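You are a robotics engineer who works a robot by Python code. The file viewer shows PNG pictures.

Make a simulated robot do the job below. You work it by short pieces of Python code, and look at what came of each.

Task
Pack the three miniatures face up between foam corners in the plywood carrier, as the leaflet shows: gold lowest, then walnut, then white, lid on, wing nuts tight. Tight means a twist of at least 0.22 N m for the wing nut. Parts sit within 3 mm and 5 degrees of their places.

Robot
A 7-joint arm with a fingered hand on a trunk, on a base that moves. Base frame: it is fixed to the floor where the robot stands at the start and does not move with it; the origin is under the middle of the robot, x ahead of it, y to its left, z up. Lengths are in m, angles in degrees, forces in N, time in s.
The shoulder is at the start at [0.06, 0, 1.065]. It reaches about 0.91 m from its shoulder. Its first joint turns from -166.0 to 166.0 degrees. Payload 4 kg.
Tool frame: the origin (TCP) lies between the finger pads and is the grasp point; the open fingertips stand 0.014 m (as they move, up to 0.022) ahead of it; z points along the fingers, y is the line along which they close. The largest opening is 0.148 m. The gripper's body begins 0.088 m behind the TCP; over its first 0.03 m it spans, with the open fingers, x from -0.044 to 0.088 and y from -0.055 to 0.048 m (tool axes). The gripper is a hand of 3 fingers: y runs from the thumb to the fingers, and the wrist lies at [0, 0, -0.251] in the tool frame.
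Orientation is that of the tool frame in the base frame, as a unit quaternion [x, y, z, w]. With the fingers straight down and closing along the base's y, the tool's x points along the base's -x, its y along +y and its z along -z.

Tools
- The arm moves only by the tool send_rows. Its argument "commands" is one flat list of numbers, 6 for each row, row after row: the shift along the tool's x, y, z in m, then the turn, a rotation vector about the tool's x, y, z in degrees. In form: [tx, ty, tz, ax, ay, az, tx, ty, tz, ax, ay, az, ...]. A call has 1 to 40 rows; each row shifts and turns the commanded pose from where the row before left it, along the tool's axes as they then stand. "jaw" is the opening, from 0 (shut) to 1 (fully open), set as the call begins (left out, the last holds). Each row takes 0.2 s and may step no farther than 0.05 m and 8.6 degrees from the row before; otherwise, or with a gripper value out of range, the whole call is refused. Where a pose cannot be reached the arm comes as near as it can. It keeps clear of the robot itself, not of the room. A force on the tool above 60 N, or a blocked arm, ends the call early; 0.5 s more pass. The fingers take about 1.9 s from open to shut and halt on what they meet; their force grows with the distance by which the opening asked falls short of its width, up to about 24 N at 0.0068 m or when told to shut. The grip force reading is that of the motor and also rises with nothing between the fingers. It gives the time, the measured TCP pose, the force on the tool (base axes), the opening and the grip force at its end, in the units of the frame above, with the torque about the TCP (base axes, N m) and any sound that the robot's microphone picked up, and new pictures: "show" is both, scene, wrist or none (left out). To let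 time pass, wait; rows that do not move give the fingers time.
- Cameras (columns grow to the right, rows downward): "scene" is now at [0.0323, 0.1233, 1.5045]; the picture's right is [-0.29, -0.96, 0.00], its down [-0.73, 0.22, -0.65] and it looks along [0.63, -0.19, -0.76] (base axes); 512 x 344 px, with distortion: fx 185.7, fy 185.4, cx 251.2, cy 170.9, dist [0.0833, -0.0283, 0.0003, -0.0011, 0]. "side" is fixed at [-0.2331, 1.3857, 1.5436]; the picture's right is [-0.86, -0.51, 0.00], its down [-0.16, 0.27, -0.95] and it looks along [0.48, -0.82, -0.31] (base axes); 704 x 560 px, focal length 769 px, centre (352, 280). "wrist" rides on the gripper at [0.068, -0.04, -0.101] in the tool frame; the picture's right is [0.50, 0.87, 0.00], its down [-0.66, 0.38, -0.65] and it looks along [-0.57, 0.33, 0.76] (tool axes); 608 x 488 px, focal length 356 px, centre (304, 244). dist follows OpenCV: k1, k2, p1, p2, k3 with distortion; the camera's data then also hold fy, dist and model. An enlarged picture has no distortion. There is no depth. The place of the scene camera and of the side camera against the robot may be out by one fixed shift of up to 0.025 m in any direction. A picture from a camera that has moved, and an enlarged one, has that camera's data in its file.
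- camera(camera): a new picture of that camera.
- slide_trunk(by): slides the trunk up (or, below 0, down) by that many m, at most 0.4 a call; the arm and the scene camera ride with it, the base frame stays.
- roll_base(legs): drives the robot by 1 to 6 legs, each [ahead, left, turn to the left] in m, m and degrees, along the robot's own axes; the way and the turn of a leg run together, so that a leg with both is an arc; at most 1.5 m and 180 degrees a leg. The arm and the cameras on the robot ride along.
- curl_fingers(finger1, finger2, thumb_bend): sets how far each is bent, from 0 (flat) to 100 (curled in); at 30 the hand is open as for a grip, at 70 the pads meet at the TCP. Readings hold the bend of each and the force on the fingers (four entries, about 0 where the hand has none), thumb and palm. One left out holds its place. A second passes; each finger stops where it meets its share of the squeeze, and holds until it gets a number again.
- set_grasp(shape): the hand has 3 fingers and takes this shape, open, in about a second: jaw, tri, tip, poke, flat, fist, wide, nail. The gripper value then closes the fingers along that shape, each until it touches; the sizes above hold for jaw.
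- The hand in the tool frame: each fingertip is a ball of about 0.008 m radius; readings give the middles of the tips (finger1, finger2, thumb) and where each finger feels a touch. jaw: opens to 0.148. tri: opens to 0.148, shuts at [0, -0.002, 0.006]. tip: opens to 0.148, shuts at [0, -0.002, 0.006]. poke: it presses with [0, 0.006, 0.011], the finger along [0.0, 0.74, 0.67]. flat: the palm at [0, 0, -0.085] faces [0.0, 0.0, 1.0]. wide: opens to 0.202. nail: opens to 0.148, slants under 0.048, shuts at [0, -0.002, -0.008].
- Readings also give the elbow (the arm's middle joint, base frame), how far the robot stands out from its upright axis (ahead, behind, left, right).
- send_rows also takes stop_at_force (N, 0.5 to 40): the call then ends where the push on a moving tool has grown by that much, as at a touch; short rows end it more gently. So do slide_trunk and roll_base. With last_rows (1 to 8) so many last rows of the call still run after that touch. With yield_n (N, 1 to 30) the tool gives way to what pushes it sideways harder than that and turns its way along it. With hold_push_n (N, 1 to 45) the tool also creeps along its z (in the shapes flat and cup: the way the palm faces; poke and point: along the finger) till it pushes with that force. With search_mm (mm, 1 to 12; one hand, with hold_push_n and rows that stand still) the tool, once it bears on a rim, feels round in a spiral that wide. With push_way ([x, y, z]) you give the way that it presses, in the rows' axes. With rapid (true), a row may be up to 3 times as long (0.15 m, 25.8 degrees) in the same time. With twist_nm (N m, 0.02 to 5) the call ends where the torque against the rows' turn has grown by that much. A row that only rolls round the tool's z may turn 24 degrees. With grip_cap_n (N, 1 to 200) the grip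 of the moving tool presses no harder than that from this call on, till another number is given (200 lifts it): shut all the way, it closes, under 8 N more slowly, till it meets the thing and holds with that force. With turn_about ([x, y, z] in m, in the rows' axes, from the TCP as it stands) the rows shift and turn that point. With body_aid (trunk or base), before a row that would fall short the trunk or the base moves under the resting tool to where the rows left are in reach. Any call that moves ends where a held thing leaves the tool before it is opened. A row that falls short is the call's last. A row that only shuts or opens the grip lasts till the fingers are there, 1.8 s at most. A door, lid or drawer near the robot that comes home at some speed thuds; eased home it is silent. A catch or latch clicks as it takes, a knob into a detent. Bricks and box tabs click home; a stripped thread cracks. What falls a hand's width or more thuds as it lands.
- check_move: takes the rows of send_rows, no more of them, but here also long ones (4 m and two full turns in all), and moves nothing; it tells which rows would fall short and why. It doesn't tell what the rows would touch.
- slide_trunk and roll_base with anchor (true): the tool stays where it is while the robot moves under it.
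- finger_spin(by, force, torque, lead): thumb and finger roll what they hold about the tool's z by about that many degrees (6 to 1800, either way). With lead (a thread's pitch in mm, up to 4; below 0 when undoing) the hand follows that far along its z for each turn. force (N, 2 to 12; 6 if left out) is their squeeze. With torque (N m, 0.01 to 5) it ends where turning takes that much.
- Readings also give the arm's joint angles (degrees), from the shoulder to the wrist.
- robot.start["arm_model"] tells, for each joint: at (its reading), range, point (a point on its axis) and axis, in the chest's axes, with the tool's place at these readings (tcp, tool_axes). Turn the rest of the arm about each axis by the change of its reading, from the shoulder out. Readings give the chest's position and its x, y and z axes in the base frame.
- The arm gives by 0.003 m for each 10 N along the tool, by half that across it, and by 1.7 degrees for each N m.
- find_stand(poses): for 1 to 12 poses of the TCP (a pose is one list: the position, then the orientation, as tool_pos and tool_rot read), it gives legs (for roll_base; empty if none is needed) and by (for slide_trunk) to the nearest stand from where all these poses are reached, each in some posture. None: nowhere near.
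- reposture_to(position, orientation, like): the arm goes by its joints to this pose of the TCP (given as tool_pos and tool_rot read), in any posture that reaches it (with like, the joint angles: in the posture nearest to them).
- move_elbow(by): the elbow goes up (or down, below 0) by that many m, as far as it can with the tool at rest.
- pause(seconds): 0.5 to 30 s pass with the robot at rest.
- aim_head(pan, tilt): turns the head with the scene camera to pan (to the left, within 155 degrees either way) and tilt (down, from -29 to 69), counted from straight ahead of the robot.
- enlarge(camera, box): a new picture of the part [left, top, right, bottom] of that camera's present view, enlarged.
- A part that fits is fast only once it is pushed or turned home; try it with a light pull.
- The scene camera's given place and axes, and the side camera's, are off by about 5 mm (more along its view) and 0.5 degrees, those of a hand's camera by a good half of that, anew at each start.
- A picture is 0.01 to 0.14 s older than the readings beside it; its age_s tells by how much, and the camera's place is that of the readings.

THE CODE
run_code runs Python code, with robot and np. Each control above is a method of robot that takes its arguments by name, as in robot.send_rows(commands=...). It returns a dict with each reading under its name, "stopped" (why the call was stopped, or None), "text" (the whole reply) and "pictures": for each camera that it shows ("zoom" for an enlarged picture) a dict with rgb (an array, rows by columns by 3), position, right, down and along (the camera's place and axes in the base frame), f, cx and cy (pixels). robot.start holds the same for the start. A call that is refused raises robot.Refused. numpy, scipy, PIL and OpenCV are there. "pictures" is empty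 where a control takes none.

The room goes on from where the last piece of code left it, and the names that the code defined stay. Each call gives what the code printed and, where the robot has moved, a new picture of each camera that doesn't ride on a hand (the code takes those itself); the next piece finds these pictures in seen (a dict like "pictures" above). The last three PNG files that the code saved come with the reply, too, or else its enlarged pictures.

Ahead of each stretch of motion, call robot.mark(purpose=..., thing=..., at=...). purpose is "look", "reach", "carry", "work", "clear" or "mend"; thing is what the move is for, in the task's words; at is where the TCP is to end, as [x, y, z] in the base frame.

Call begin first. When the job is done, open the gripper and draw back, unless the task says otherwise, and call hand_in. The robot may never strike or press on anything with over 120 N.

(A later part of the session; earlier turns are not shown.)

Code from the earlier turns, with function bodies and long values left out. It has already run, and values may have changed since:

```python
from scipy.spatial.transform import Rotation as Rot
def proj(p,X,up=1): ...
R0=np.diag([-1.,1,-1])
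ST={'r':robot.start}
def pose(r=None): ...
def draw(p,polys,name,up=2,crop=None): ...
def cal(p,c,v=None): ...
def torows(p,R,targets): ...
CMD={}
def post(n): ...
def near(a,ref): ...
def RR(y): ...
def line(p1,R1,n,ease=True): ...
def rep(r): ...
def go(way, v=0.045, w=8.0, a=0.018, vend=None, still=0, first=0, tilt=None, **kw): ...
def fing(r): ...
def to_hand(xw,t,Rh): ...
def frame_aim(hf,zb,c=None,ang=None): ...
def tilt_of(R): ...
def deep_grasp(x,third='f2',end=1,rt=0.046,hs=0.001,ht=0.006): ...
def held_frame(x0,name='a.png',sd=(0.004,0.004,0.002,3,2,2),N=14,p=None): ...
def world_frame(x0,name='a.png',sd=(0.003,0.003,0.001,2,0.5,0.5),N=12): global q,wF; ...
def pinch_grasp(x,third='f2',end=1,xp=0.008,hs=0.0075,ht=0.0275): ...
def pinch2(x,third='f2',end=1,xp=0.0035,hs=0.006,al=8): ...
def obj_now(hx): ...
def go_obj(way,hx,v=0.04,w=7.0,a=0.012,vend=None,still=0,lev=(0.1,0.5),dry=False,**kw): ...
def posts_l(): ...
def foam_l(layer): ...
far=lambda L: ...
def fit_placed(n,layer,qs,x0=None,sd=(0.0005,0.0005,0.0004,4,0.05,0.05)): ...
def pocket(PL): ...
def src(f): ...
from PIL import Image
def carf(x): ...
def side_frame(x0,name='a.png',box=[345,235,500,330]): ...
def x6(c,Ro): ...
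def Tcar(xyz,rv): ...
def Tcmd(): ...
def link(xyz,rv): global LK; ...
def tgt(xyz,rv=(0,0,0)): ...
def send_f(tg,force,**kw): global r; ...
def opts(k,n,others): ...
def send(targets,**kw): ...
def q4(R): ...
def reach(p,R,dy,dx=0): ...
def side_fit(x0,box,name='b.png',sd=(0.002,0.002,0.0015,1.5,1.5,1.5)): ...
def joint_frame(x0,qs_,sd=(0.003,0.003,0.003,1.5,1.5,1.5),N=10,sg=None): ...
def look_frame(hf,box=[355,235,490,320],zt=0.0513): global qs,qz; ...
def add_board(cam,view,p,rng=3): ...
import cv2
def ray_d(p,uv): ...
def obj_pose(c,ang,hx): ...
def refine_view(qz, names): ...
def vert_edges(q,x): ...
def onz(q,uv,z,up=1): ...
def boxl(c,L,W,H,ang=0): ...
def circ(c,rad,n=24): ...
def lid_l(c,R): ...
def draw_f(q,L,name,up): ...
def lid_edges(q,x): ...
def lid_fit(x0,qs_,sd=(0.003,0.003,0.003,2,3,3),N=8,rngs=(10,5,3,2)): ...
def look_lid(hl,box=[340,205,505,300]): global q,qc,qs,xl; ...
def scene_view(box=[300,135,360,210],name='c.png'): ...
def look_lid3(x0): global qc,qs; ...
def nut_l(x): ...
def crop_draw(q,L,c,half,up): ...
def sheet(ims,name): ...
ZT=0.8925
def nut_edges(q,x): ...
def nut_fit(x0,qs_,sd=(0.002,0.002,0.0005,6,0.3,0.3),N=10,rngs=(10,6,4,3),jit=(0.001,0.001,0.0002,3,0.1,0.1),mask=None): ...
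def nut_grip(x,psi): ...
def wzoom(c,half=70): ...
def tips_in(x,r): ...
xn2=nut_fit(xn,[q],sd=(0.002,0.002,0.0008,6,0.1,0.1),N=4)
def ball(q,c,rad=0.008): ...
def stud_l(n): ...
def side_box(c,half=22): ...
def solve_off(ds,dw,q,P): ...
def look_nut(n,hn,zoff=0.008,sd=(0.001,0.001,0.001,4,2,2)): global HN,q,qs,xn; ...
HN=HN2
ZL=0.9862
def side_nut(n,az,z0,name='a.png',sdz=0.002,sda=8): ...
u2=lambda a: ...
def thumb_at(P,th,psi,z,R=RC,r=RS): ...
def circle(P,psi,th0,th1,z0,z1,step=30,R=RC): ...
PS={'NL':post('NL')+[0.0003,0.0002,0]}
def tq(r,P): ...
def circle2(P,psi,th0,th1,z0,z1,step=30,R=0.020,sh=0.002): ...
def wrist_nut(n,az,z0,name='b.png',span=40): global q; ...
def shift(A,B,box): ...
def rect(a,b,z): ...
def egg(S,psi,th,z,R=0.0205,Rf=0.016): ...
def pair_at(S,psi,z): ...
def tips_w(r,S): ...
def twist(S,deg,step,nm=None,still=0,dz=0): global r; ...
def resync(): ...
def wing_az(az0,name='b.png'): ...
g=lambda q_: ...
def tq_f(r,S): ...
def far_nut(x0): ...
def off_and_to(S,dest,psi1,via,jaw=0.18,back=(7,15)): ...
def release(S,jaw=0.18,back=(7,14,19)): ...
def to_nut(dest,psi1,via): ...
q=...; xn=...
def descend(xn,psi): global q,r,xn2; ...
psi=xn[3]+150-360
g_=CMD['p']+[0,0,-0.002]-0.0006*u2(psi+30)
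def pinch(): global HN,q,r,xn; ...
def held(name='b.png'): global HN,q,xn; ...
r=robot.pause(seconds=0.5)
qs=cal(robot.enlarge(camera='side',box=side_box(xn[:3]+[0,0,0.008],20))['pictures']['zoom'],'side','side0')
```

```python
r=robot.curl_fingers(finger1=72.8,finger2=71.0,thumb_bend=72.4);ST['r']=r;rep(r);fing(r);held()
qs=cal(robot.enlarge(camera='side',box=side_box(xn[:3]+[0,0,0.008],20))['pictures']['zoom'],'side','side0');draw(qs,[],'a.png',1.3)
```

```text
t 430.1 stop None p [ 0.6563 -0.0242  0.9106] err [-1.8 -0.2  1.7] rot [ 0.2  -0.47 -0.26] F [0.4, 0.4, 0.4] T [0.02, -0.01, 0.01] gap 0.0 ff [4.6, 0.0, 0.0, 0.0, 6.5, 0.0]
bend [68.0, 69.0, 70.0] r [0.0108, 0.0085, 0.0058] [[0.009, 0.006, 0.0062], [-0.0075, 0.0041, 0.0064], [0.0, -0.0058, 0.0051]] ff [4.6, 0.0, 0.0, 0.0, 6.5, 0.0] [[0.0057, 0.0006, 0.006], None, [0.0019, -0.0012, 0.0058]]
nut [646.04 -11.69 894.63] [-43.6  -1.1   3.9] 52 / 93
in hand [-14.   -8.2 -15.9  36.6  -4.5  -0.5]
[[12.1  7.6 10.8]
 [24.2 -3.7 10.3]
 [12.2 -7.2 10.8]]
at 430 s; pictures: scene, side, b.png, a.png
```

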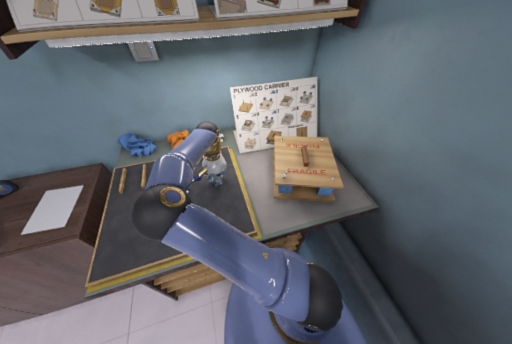

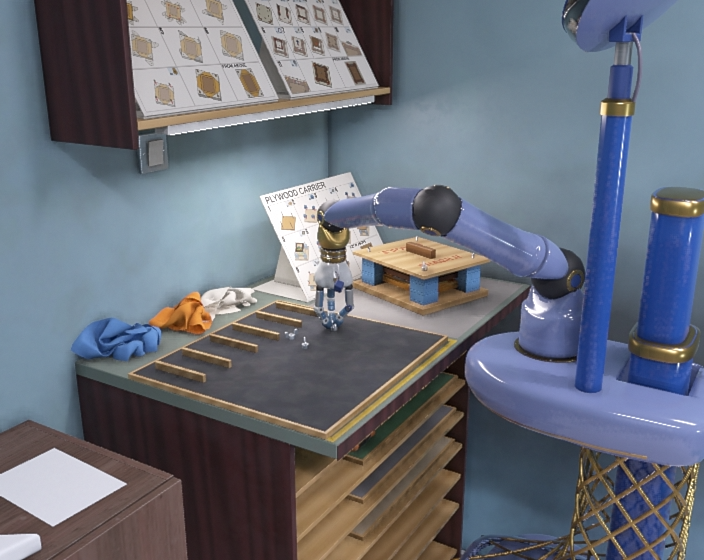

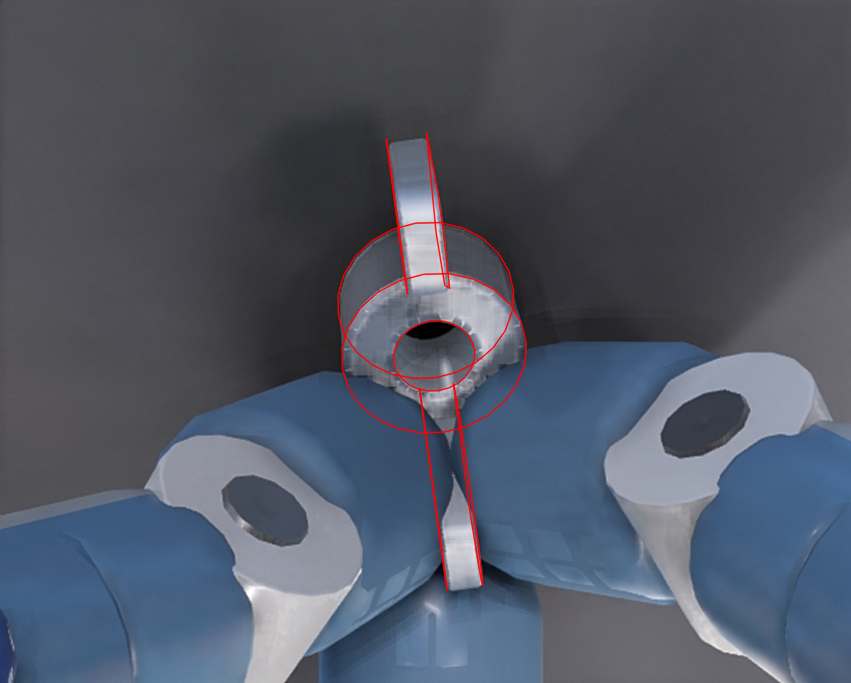

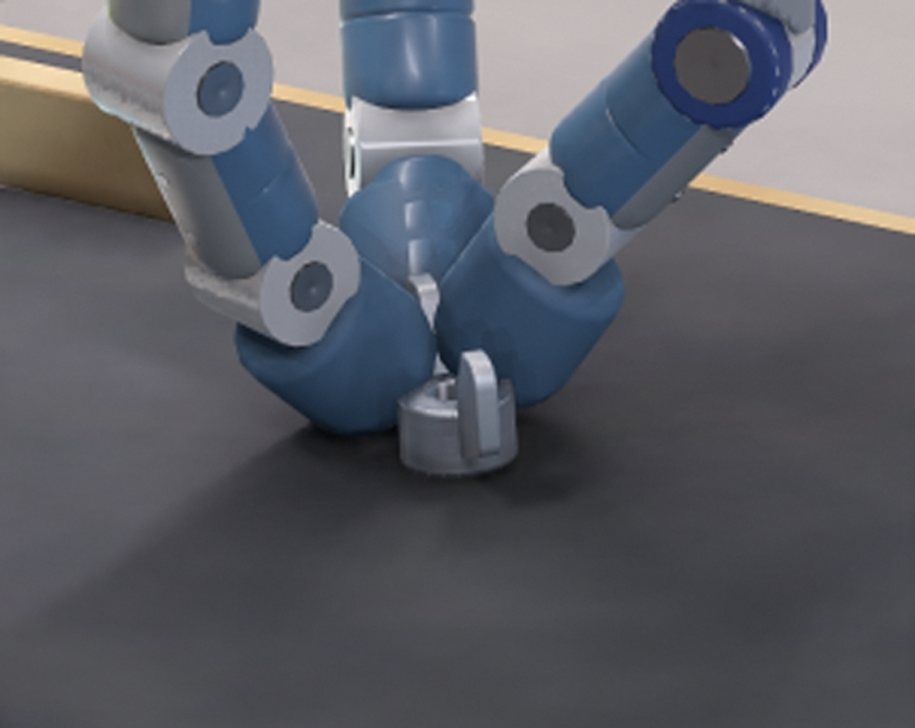

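```python
CMD['p']=CMD['p']+[-0.0006,0,0.0008]
CUR='FR';P=post('FR');c,Ro=obj_now(HN);y0=near(np.degrees(np.arctan2(Ro[1,0],Ro[0,0])),-43);y1=HN[3]-10
way=[(c[0],c[1]-0.004,c[2]+0.07,y0,0.05),(0.660,-0.20,1.04,y0+(y1-y0)*0.5,0.08),(P[0],P[1],1.04,y1,0.025),(P[0],P[1],P[2]+0.009,y1)]
robot.mark(purpose='carry',thing='wing nut',at=[float(v) for v in obj_pose(P,y1,HN)[0]])
r=go_obj(way,HN,still=2,vend=0.008);fing(r)
HN=look_nut('FR',HN);print(np.round(HN*[1000,1000,1000,1,1,1],1))
```

```text
21 would fall short: row 18 (row 18: the arm is stretched; short by 0.005 m and 0.0 degrees; another posture of the arm reaches the last pose; with body_aid the robot looks for a place from which the rows are in reach)
fingertips at the last pose, as now bent (base frame): [[0.683, -0.498, 1.017], [0.7, -0.502, 1.017], [0.69, -0.512, 1.017]]
Traceback (most recent call last):
  File "code194", line 5, in <module>
    r=go_obj(way,HN,still=2,vend=0.008);fing(r)
                                        ~~~~^^^
  File "code45", line 2, in fing
    def fing(r): print('bend',r['bend'],'r',[round(float(np.hypot(*t[:2])),4) for t in r['fingertips']],r['fingertips'],'ff',r['finger forces'],r.get('touch'))
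                              ~^^^^^^^^
TypeError: 'NoneType' object is not subscriptable
at 430 s; pictures: scene, side
```

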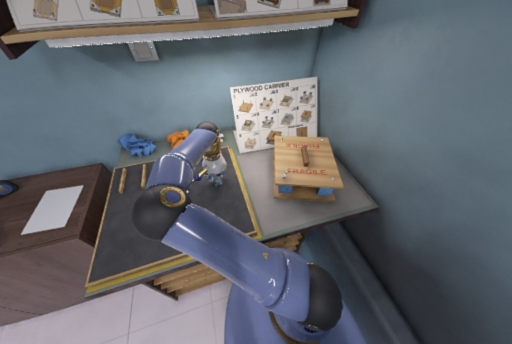

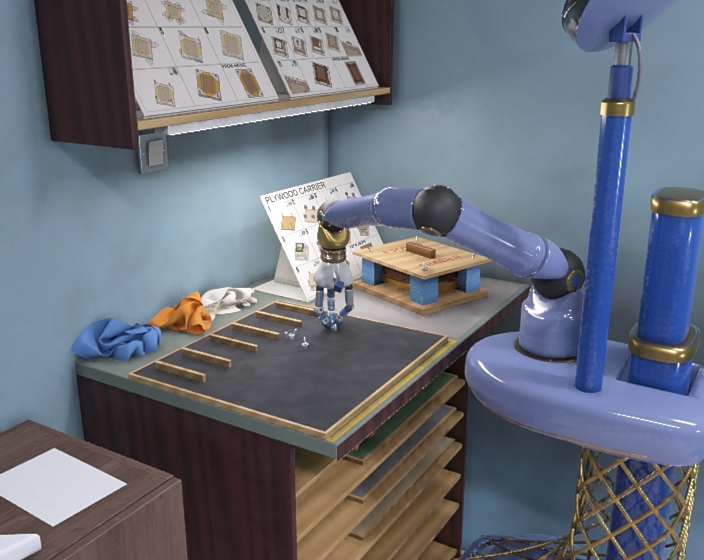

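```python
def chk_t(tg): return robot.check_move(commands=torows(CMD['p'],CMD['R'],tg))['text'].split('\n')[0][:230]
pre=[(np.array([0.66,-0.2,1.05]),-45.)]
for n in('FR','FL'):
  P=post(n)
  for ps_ in(-10.,-45.,20.):
    for dz in(0.02,0.04):
        pp,RR_=obj_pose(P+[0,0,dz],HN[3]+ps_,HN);print(n,ps_,dz,chk_t(pre+[(pp,RR_)]))
    print(n,ps_,'circle',chk_t(pre+[egg(P,ps_,th,1.01) for th in np.arange(0,-361,-30)]))
  print(n,'stroke',chk_t(pre+[(pair_at(P,y,1.004),float(y)) for y in np.arange(-10,-220,-20)]))
```

```text
FR -10.0 0.02 would fall short: row 2 (row 2: the arm is stretched; short by 0.004 m and 0.0 degrees; the last pose is in reach with the trunk moved by 0.05 m; with body_aid the robot looks for a place from which the rows are in reach)
FR -10.0 0.04 would fall short: row 2 (row 2: the arm is stretched; short by 0.012 m and 1.0 degrees; the last pose is in reach with the trunk moved by 0.05 m; with body_aid the robot looks for a place from which the rows are in reach)
FR -10.0 circle every row is in reach
FR -45.0 0.02 every row is in reach
FR -45.0 0.04 would fall short: row 2 (row 2: the arm is stretched; short by 0.005 m and 0.0 degrees; the last pose is in reach with the trunk moved by 0.05 m; with body_aid the robot looks for a place from which the rows are in reach)
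FR -45.0 circle every row is in reach
FR 20.0 0.02 would fall short: row 2 (row 2: the arm is stretched; short by 0.005 m and 1.0 degrees; the last pose is in reach with the trunk moved by 0.05 m; with body_aid the robot looks for a place from which the rows are in reach)
FR 20.0 0.04 would fall short: row 2 (row 2: the arm is stretched; short by 0.013 m and 3.0 degrees; the last pose is in reach with the trunk moved by 0.05 m; with body_aid the robot looks for a place from which the rows are in reach)
FR 20.0 circle every row is in reach
FR stroke every row is in reach
FL -10.0 0.02 every row is in reach
FL -10.0 0.04 every row is in reach
FL -10.0 circle every row is in reach
FL -45.0 0.02 every row is in reach
FL -45.0 0.04 every row is in reach
FL -45.0 circle every row is in reach
FL 20.0 0.02 every row is in reach
FL 20.0 0.04 every row is in reach
FL 20.0 circle every row is in reach
FL stroke every row is in reach
at 430 s; pictures: scene, side
```

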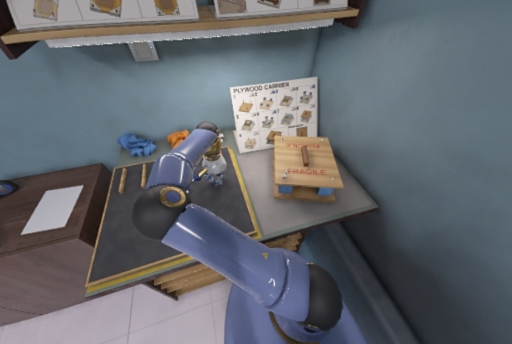

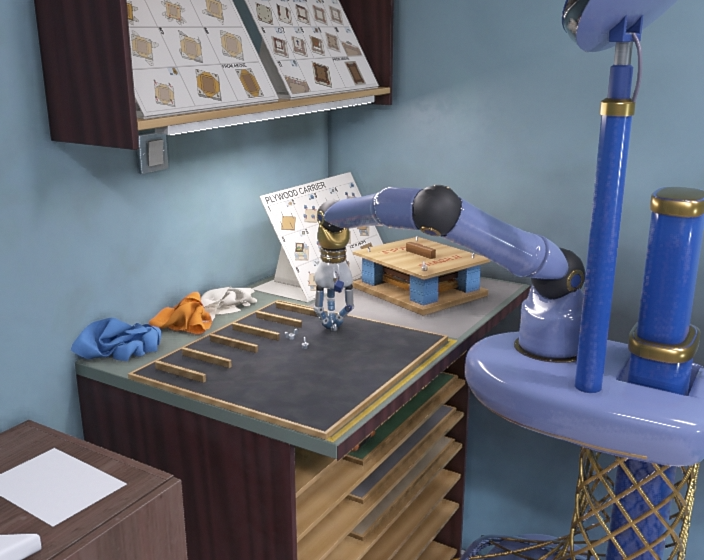

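```python
CUR='FR';P=post('FR');y1=HN[3]-10
robot.mark(purpose='carry',thing='wing nut',at=[float(v) for v in obj_pose(P,y1,HN)[0]])
z0=ST['r']['tool_pos'][2];r=robot.slide_trunk(by=0.07);ST['r']=r;CMD['p']=CMD['p']+[0,0,0.07];rep(r);fing(r);held()
c,Ro=obj_now(HN);y0=near(np.degrees(np.arctan2(Ro[1,0],Ro[0,0])),-43);y1=HN[3]-10
way=[(0.658,-0.19,1.035,y0+(y1-y0)*0.45,0.08),(P[0],P[1],1.035,y1,0.022),(P[0],P[1],P[2]+0.009,y1)]
if min(r['finger forces'][0],r['finger forces'][4])>2 and abs(HN[4])<10 and abs(HN[5])<10:
    r2=go_obj(way,HN,still=2,vend=0.008)
    if r2: r=r2;fing(r);HN=look_nut('FR',HN);print(np.round(HN*[1000,1000,1000,1,1,1],1))
```

```text
t 431.5 stop None p [ 0.6562 -0.0248  0.9795] err [-1.3 -0.8 -0.2] rot [ 0.2  -0.47 -0.43] F [-0.2, -0.1, 0.3] T [-0.01, 0.01, 0.01] gap 0.0 ff [4.6, 0.0, 0.0, 0.0, 6.0, 0.0]
bend [68.0, 69.0, 70.0] r [0.0108, 0.0085, 0.0058] [[0.009, 0.006, 0.0062], [-0.0075, 0.0041, 0.0064], [0.0, -0.0058, 0.0051]] ff [4.6, 0.0, 0.0, 0.0, 6.0, 0.0] [[0.0054, 0.001, 0.0065], None, [0.0015, -0.001, 0.0054]]
nut [650.88 -17.61 946.31] [-44.4   5.7  11.7] 44 / 93
in hand [ -7.9  -4.3 -33.2  35.5 -11.    7.5]
[[-0.8  6.8 28.1]
 [11.2 -4.5 29.6]
 [-0.6 -8.1 28. ]]
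at 431 s; pictures: scene, side, b.png
```

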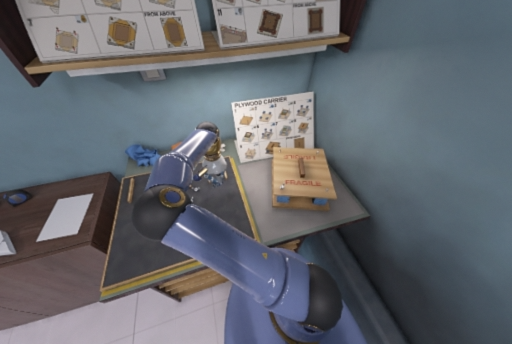

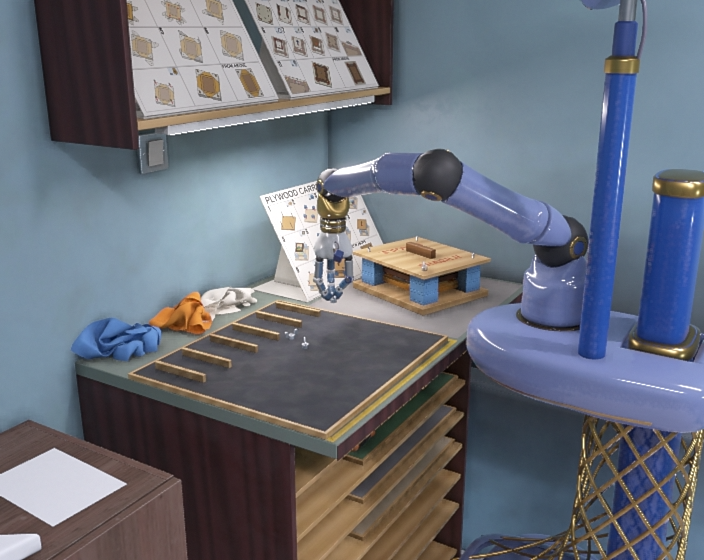

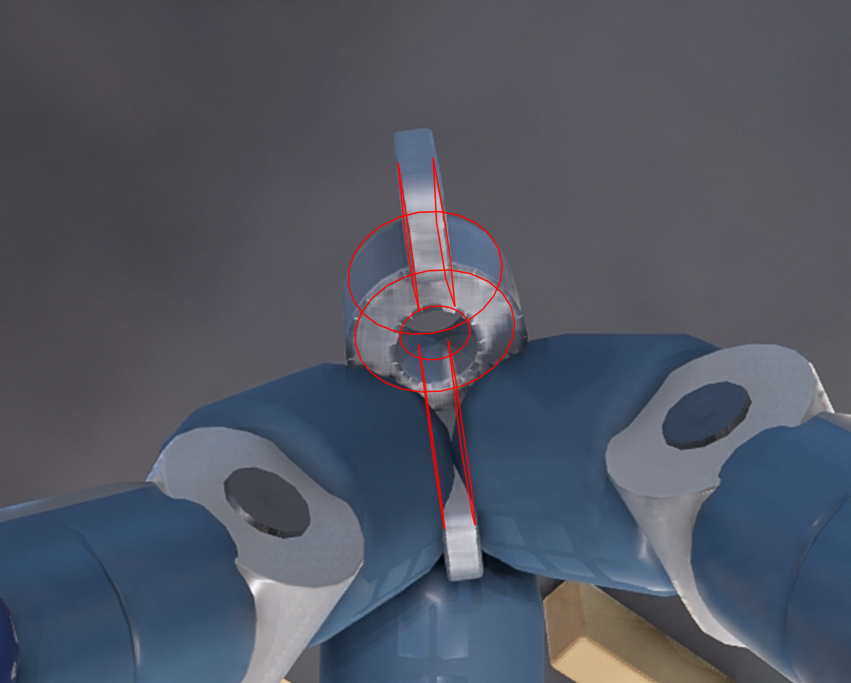

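```python
HN=np.array([-0.0141,-0.0082,-0.0162,36.6,-4.2,-0.2])
p,R=pose();draw(q,nut_l(x6(p+R@R0@HN[:3],R@R0@RR(HN))),'d.png',1.0)
c,Ro=obj_now(HN);y0=near(np.degrees(np.arctan2(Ro[1,0],Ro[0,0])),-43);y1=HN[3]-10
way=[(0.658,-0.19,1.035,y0+(y1-y0)*0.45,0.08),(P[0],P[1],1.035,y1,0.022),(P[0],P[1],P[2]+0.009,y1)]
r2=go_obj(way,HN,still=2,vend=0.008)
if r2: r=r2;fing(r);HN2=look_nut('FR',HN);print(np.round(HN2*[1000,1000,1000,1,1,1],1))
```

```text
t 435.7 stop None p [ 0.6902 -0.5044  1.0244] err [-2.9  0.1 -1.1] rot [ 0.46 -0.43 -0.46] F [-0.1, -0.1, -0.6] T [0.0, 0.02, 0.04] gap 0.0 ff [4.4, 0.0, 0.0, 0.0, 5.4, 0.0]
bend [68.0, 69.0, 70.0] r [0.0108, 0.0085, 0.0058] [[0.009, 0.006, 0.0062], [-0.0075, 0.0041, 0.0064], [0.0, -0.0058, 0.0051]] ff [4.4, 0.0, 0.0, 0.0, 5.4, 0.0] [[0.0049, 0.0008, 0.0061], None, [0.0027, -0.0013, 0.0062]]
readings [-2.8  0.4  7.7]
nut [ 678.15 -506.99 1001.34] [26.2 -0.1 -0.6] 41 / 93
fit-post [0.24 1.95 1.54] wrist lateral 1.86 px/mm side 9.28
[-11.4  -6.6 -22.6  36.6  -4.7  -0.4]
at 436 s; pictures: scene, side, a.png, b.png, c.png
```

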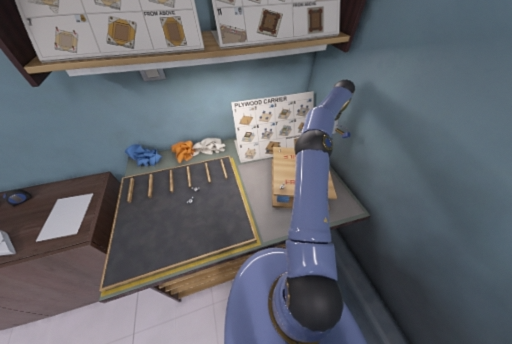

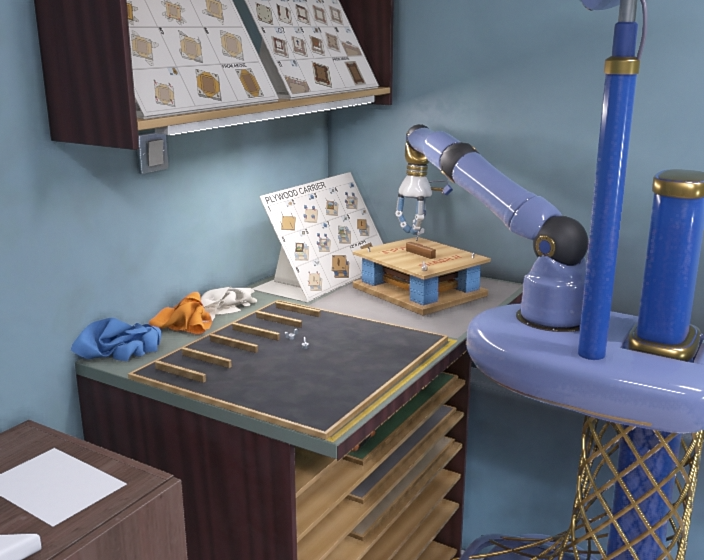

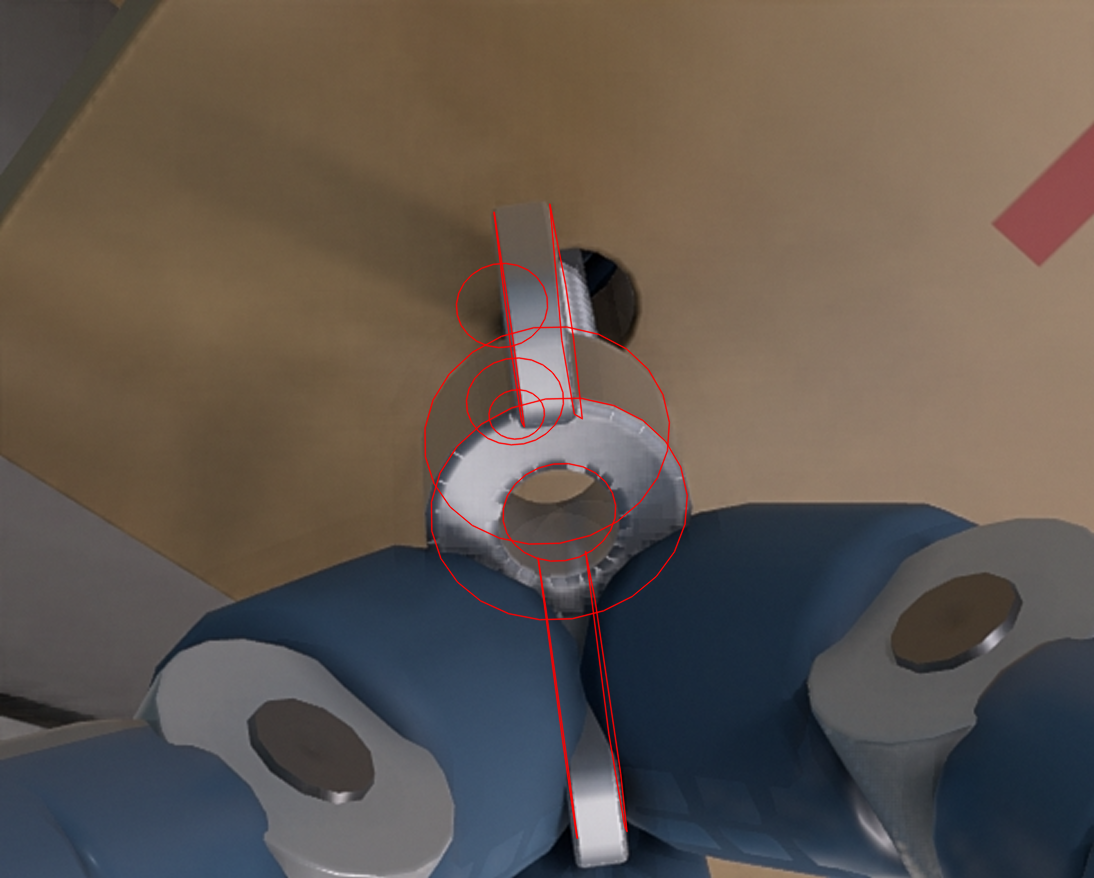

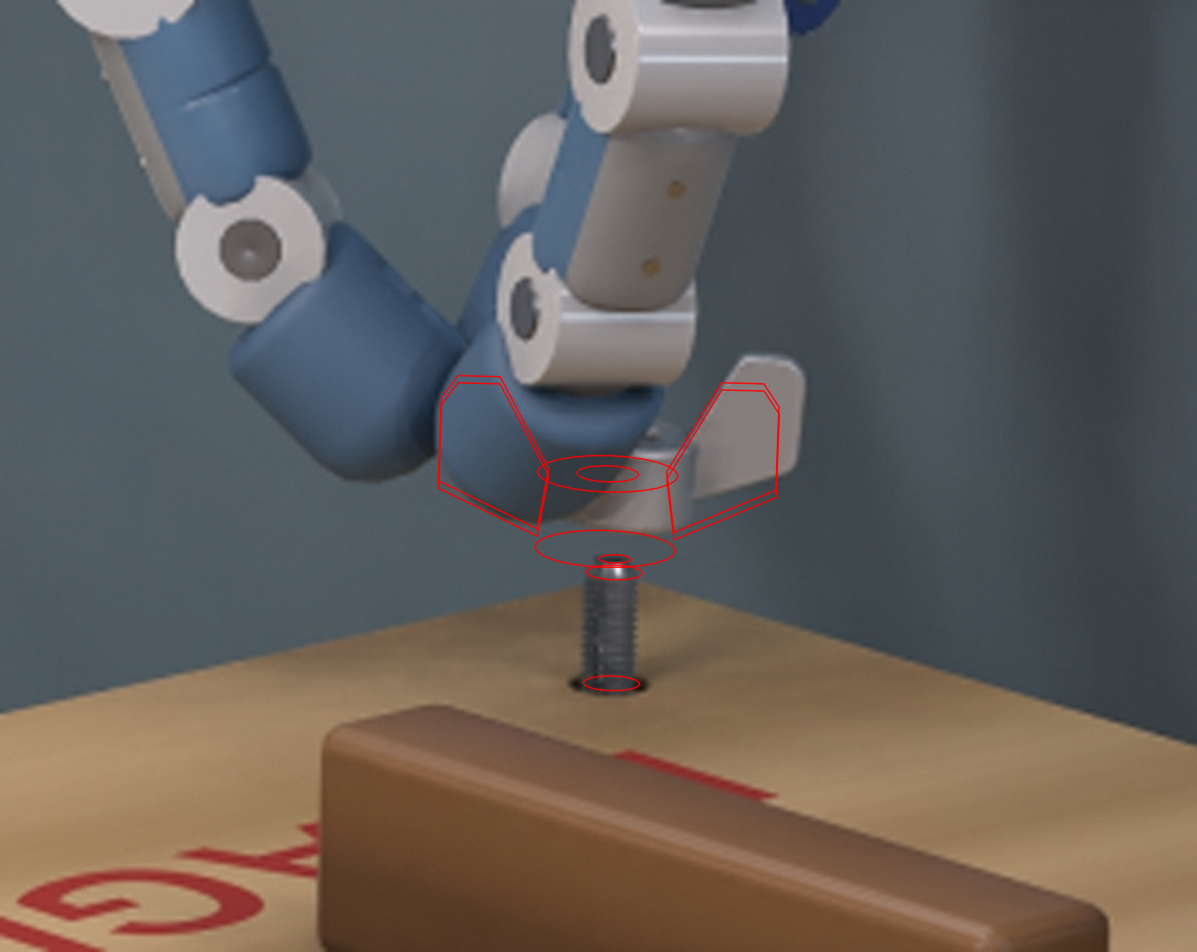

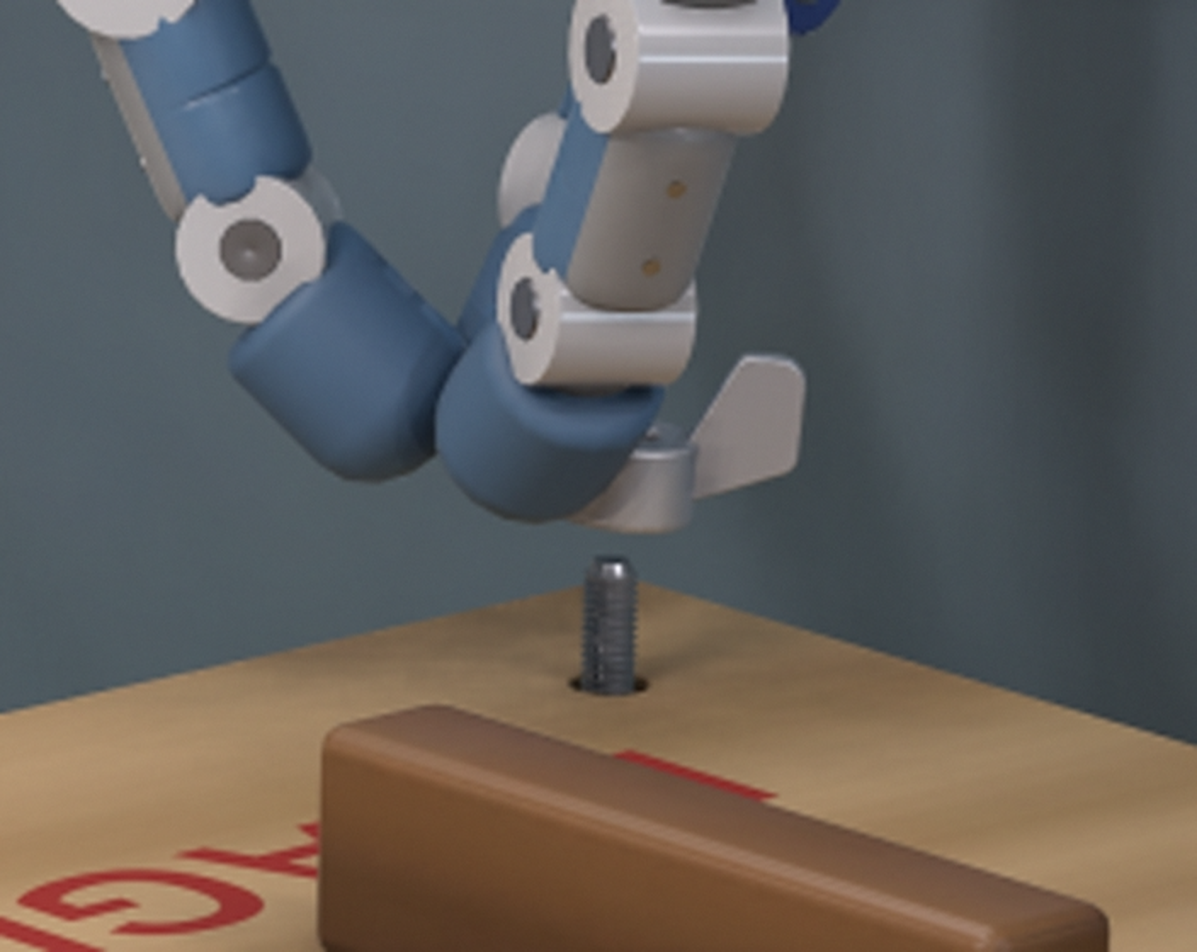

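```python
def ray_z(q_,uv,z,up):
    u=(uv[0]+0.5)/up-0.5;v=(uv[1]+0.5)/up-0.5;d=q_['along']+(u-q_['cx'])/q_['f']*q_['right']+(v-q_['cy'])/q_.get('fy',q_['f'])*q_['down'];return q_['position']+d*(z-q_['position'][2])/d[2]
def slide(q_,X,z): d=X-q_['position'];return q_['position']+d*(z-q_['position'][2])/d[2]
nb=slide(q,xn[:3],P[2]+0.0049);sb=ray_z(q,(545,305),ZL,1.8);hb=ray_z(q,(571,298),ZL,1.8)
w=q['right'][:2]/np.linalg.norm(q['right'][:2]);print(w,np.round((nb-P)*1000,2),np.round((sb-P)*1000,2),np.round((hb-P)*1000,2),'lateral nut-stud',(nb-sb)[:2]@w*1000)
off=solve_off(1.2,(nb-sb)[:2]@w*1000,q,P);print('nut - stud',off)
Image.fromarray(np.asarray(q['rgb'])[100:230,240:400]).resize((1120,910),Image.LANCZOS).save('a.png')
```

```text
[-0.3396  0.9406] [-1.56  1.    4.9 ] [ -1.     2.66 -13.6 ] [ -1.98   4.12 -13.6 ] lateral nut-stud -1.3670390056368007
nut - stud [-0.539 -1.648]
at 436 s; pictures: a.png
```

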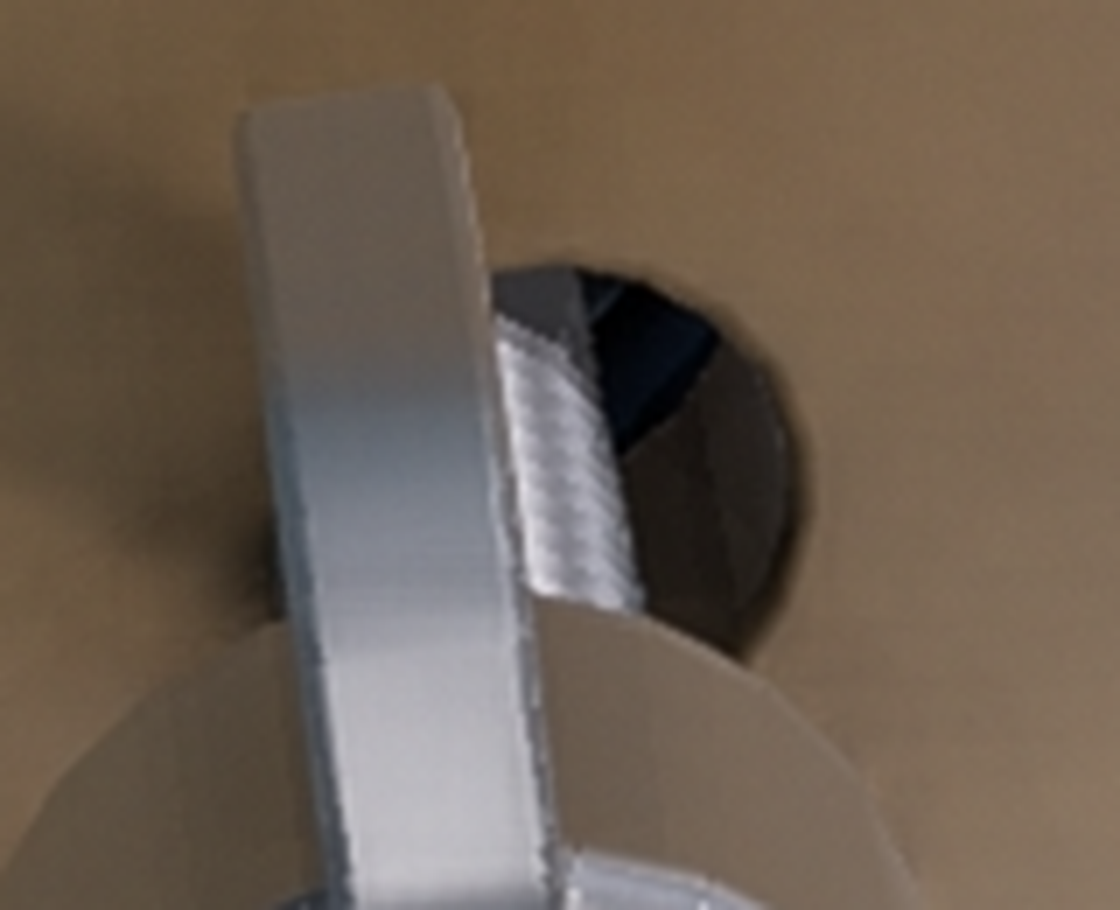

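```python
def adjust(d,rv=(0,0,0),n=2,still=1):
    global r
    c,Ro=obj_now(HN);Rr=Rot.from_rotvec(np.radians(rv)).as_matrix();p1=c+np.array(d)/1000+Rr@(CMD['p']-c);R1=Rr@CMD['R']
    tg=line(p1,R1,n);tg+=[tg[-1]]*still
    t=chk_t(tg);assert t.startswith('every row'),t
    r=send(tg);rep(r);return r
HN=np.array([-0.0131,-0.0076,-0.0188,36.6,-4.2,-0.2])
adjust([0.3,1.65,-2.2],2.5*u2(116))
def look2(n,zoff=0.004):
    global q,qs
    P=post(n);p,R=pose();xm=x6(p+R@R0@HN[:3],R@R0@RR(HN));print('readings',np.round((xm[:3]-P)*1000,1))
    q=cal(wzoom(xm[:3],55),'wrist');draw(q,nut_l(xm)[:2]+stud_l(n),'a.png',1.6)
    qs=cal(robot.enlarge(camera='side',box=side_box(P+[0,0,zoff],14))['pictures']['zoom'],'side','side0');draw(qs,[],'b.png',1.5)
    print('px/mm side %.2f'%(qs['f']*1.5/np.linalg.norm(P-qs['position'])/1000));return xm
xm=look2('FR')
```

```text
t 436.4 stop None p [ 0.6927 -0.503   1.021 ] err [-1.4 -0.5 -1.7] rot [ 0.15 -0.38 -0.27] F [-0.1, 0.0, 0.5] T [0.03, 0.02, 0.0] gap 0.0 ff [4.4, 0.1, 0.0, 0.0, 5.4, 0.0]
readings [0.1 1.9 2.5]
px/mm side 8.42
at 436 s; pictures: scene, side, a.png, b.png
```

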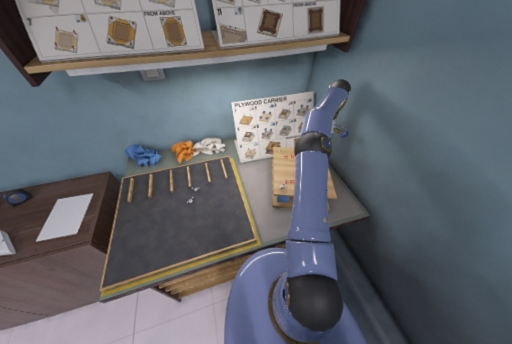

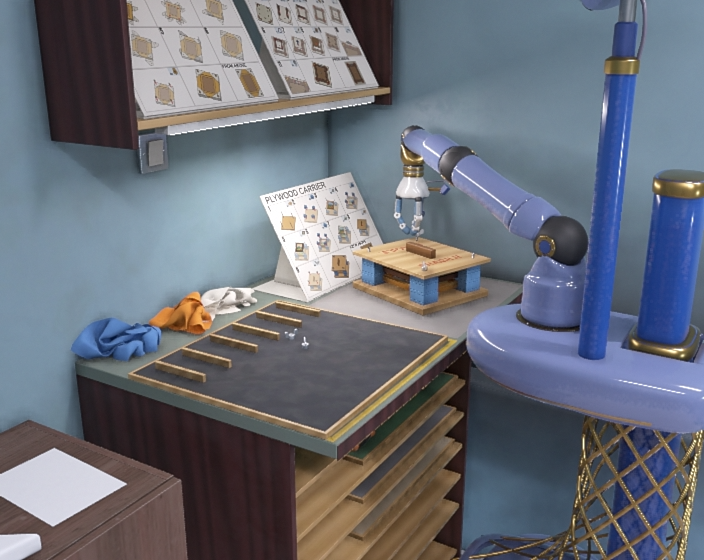

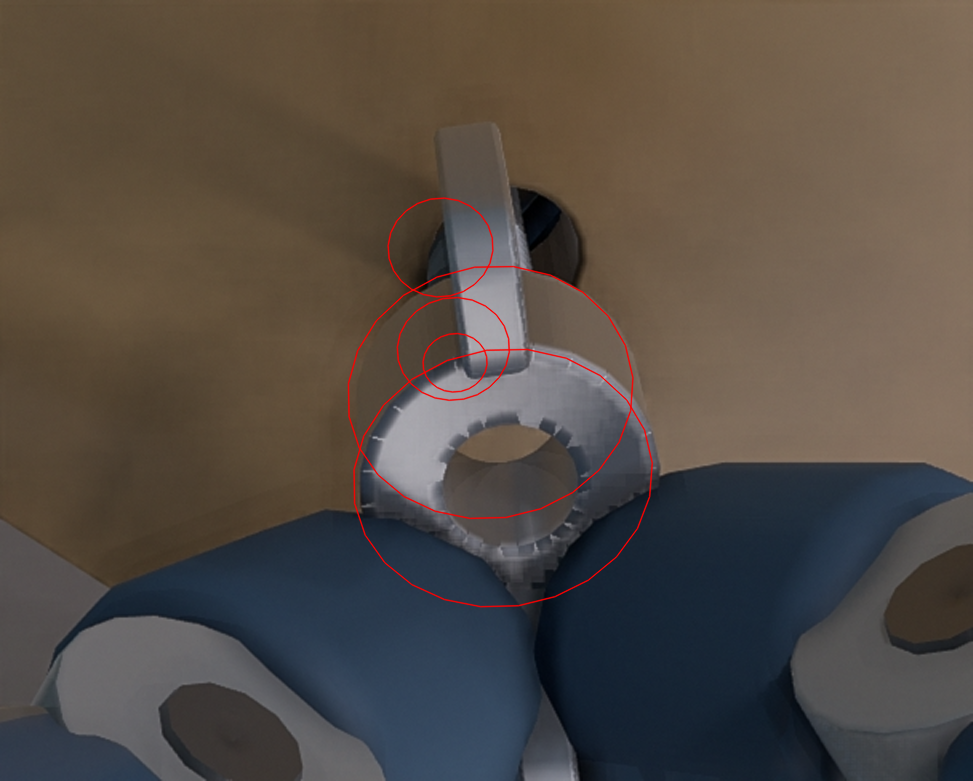

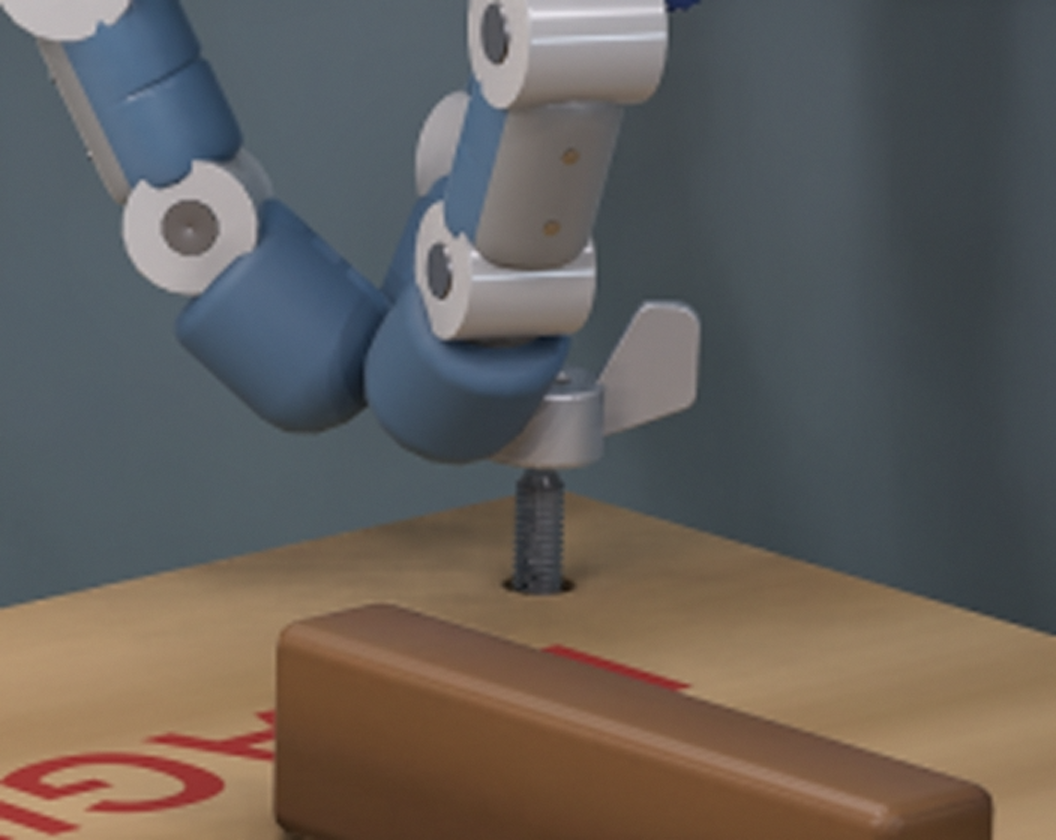

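```python
def lower(n=5,dz=0.002):
    global r
    tg=[(CMD['p']-[0,0,dz*k],CMD['R']) for k in range(1,n+1)];pr=np.array(ST['r']['tool_pos']);pc=CMD['p'].copy();y=CMD['y']
    r=robot.send_rows(commands=torows(CMD['p'],CMD['R'],tg),stop_at_force=2.2);ST['r']=r
    if r['stopped']: CMD['p']=np.r_[pc[:2],r['tool_pos'][2]];print(r['text'][-200:])
    else: CMD['p']=tg[-1][0]
    rep(r);fing(r)
PS['FR']=post('FR')+[-0.0003,0.0022,0]
def side_nut(n,az,z0,name='a.png',sdz=0.002,sda=8):
    P=post(n);qs=cal(robot.enlarge(camera='side',box=side_box(P+[0,0,-0.002],20))['pictures']['zoom'],'side','side0')
    x=nut_fit([P[0],P[1],z0,az],[qs],sd=(0.0006,0.0006,sdz,sda,0.1,0.1),N=8,rngs=(8,5,4,3),jit=(0.0002,0.0002,0.0007,4,0,0))
    im=np.asarray(qs['rgb']).astype(np.uint8);b=cv2.resize(im,None,fx=1.2,fy=1.2,interpolation=cv2.INTER_CUBIC);a=b.copy()
    for L in nut_l(x)+[circ(np.r_[x[:2],ZL],0.0042)]: cv2.polylines(a,[np.round(proj(qs,L,1.2)*16).astype(np.int32)],True,(255,0,0),1,cv2.LINE_AA,4)
    Image.fromarray(np.hstack([a[120:540,180:660],b[120:540,180:660]])).resize((1440,630),Image.LANCZOS).save(name);print('gap mm',round((x[2]-ZL)*1000,2),'xy off',np.round((x[:2]-P[:2])*1000,2));return x,qs
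lower(6)
xw=wrist_nut('FR',26,0.991,span=10)
x1,qF0=side_nut('FR',xw[3],0.991,sda=3)
```

```text
t 437.9 stop None p [ 0.6927 -0.5039  1.0098] err [-1.4 -1.4 -0.9] rot [ 0.28 -0.16 -0.38] F [-0.4, -0.6, -0.5] T [-0.04, 0.02, 0.01] gap 0.0 ff [4.6, 0.0, 0.0, 0.1, 5.3, 0.0]
bend [68.0, 69.0, 70.0] r [0.0108, 0.0085, 0.0058] [[0.009, 0.006, 0.0062], [-0.0075, 0.0041, 0.0064], [0.0, -0.0058, 0.0051]] ff [4.6, 0.0, 0.0, 0.1, 5.3, 0.0] [[0.006, 0.0015, 0.0063], None, [0.0004, -0.0011, 0.0059]]
wrist nut 43 [ 6.07  3.45 -9.82] 24.6
nut [ 678.66 -508.75  991.36] [32.1 -0.   0. ] 40 / 109
gap mm 5.16 xy off [0.76 0.19]
at 438 s; pictures: scene, side, b.png, a.png
```

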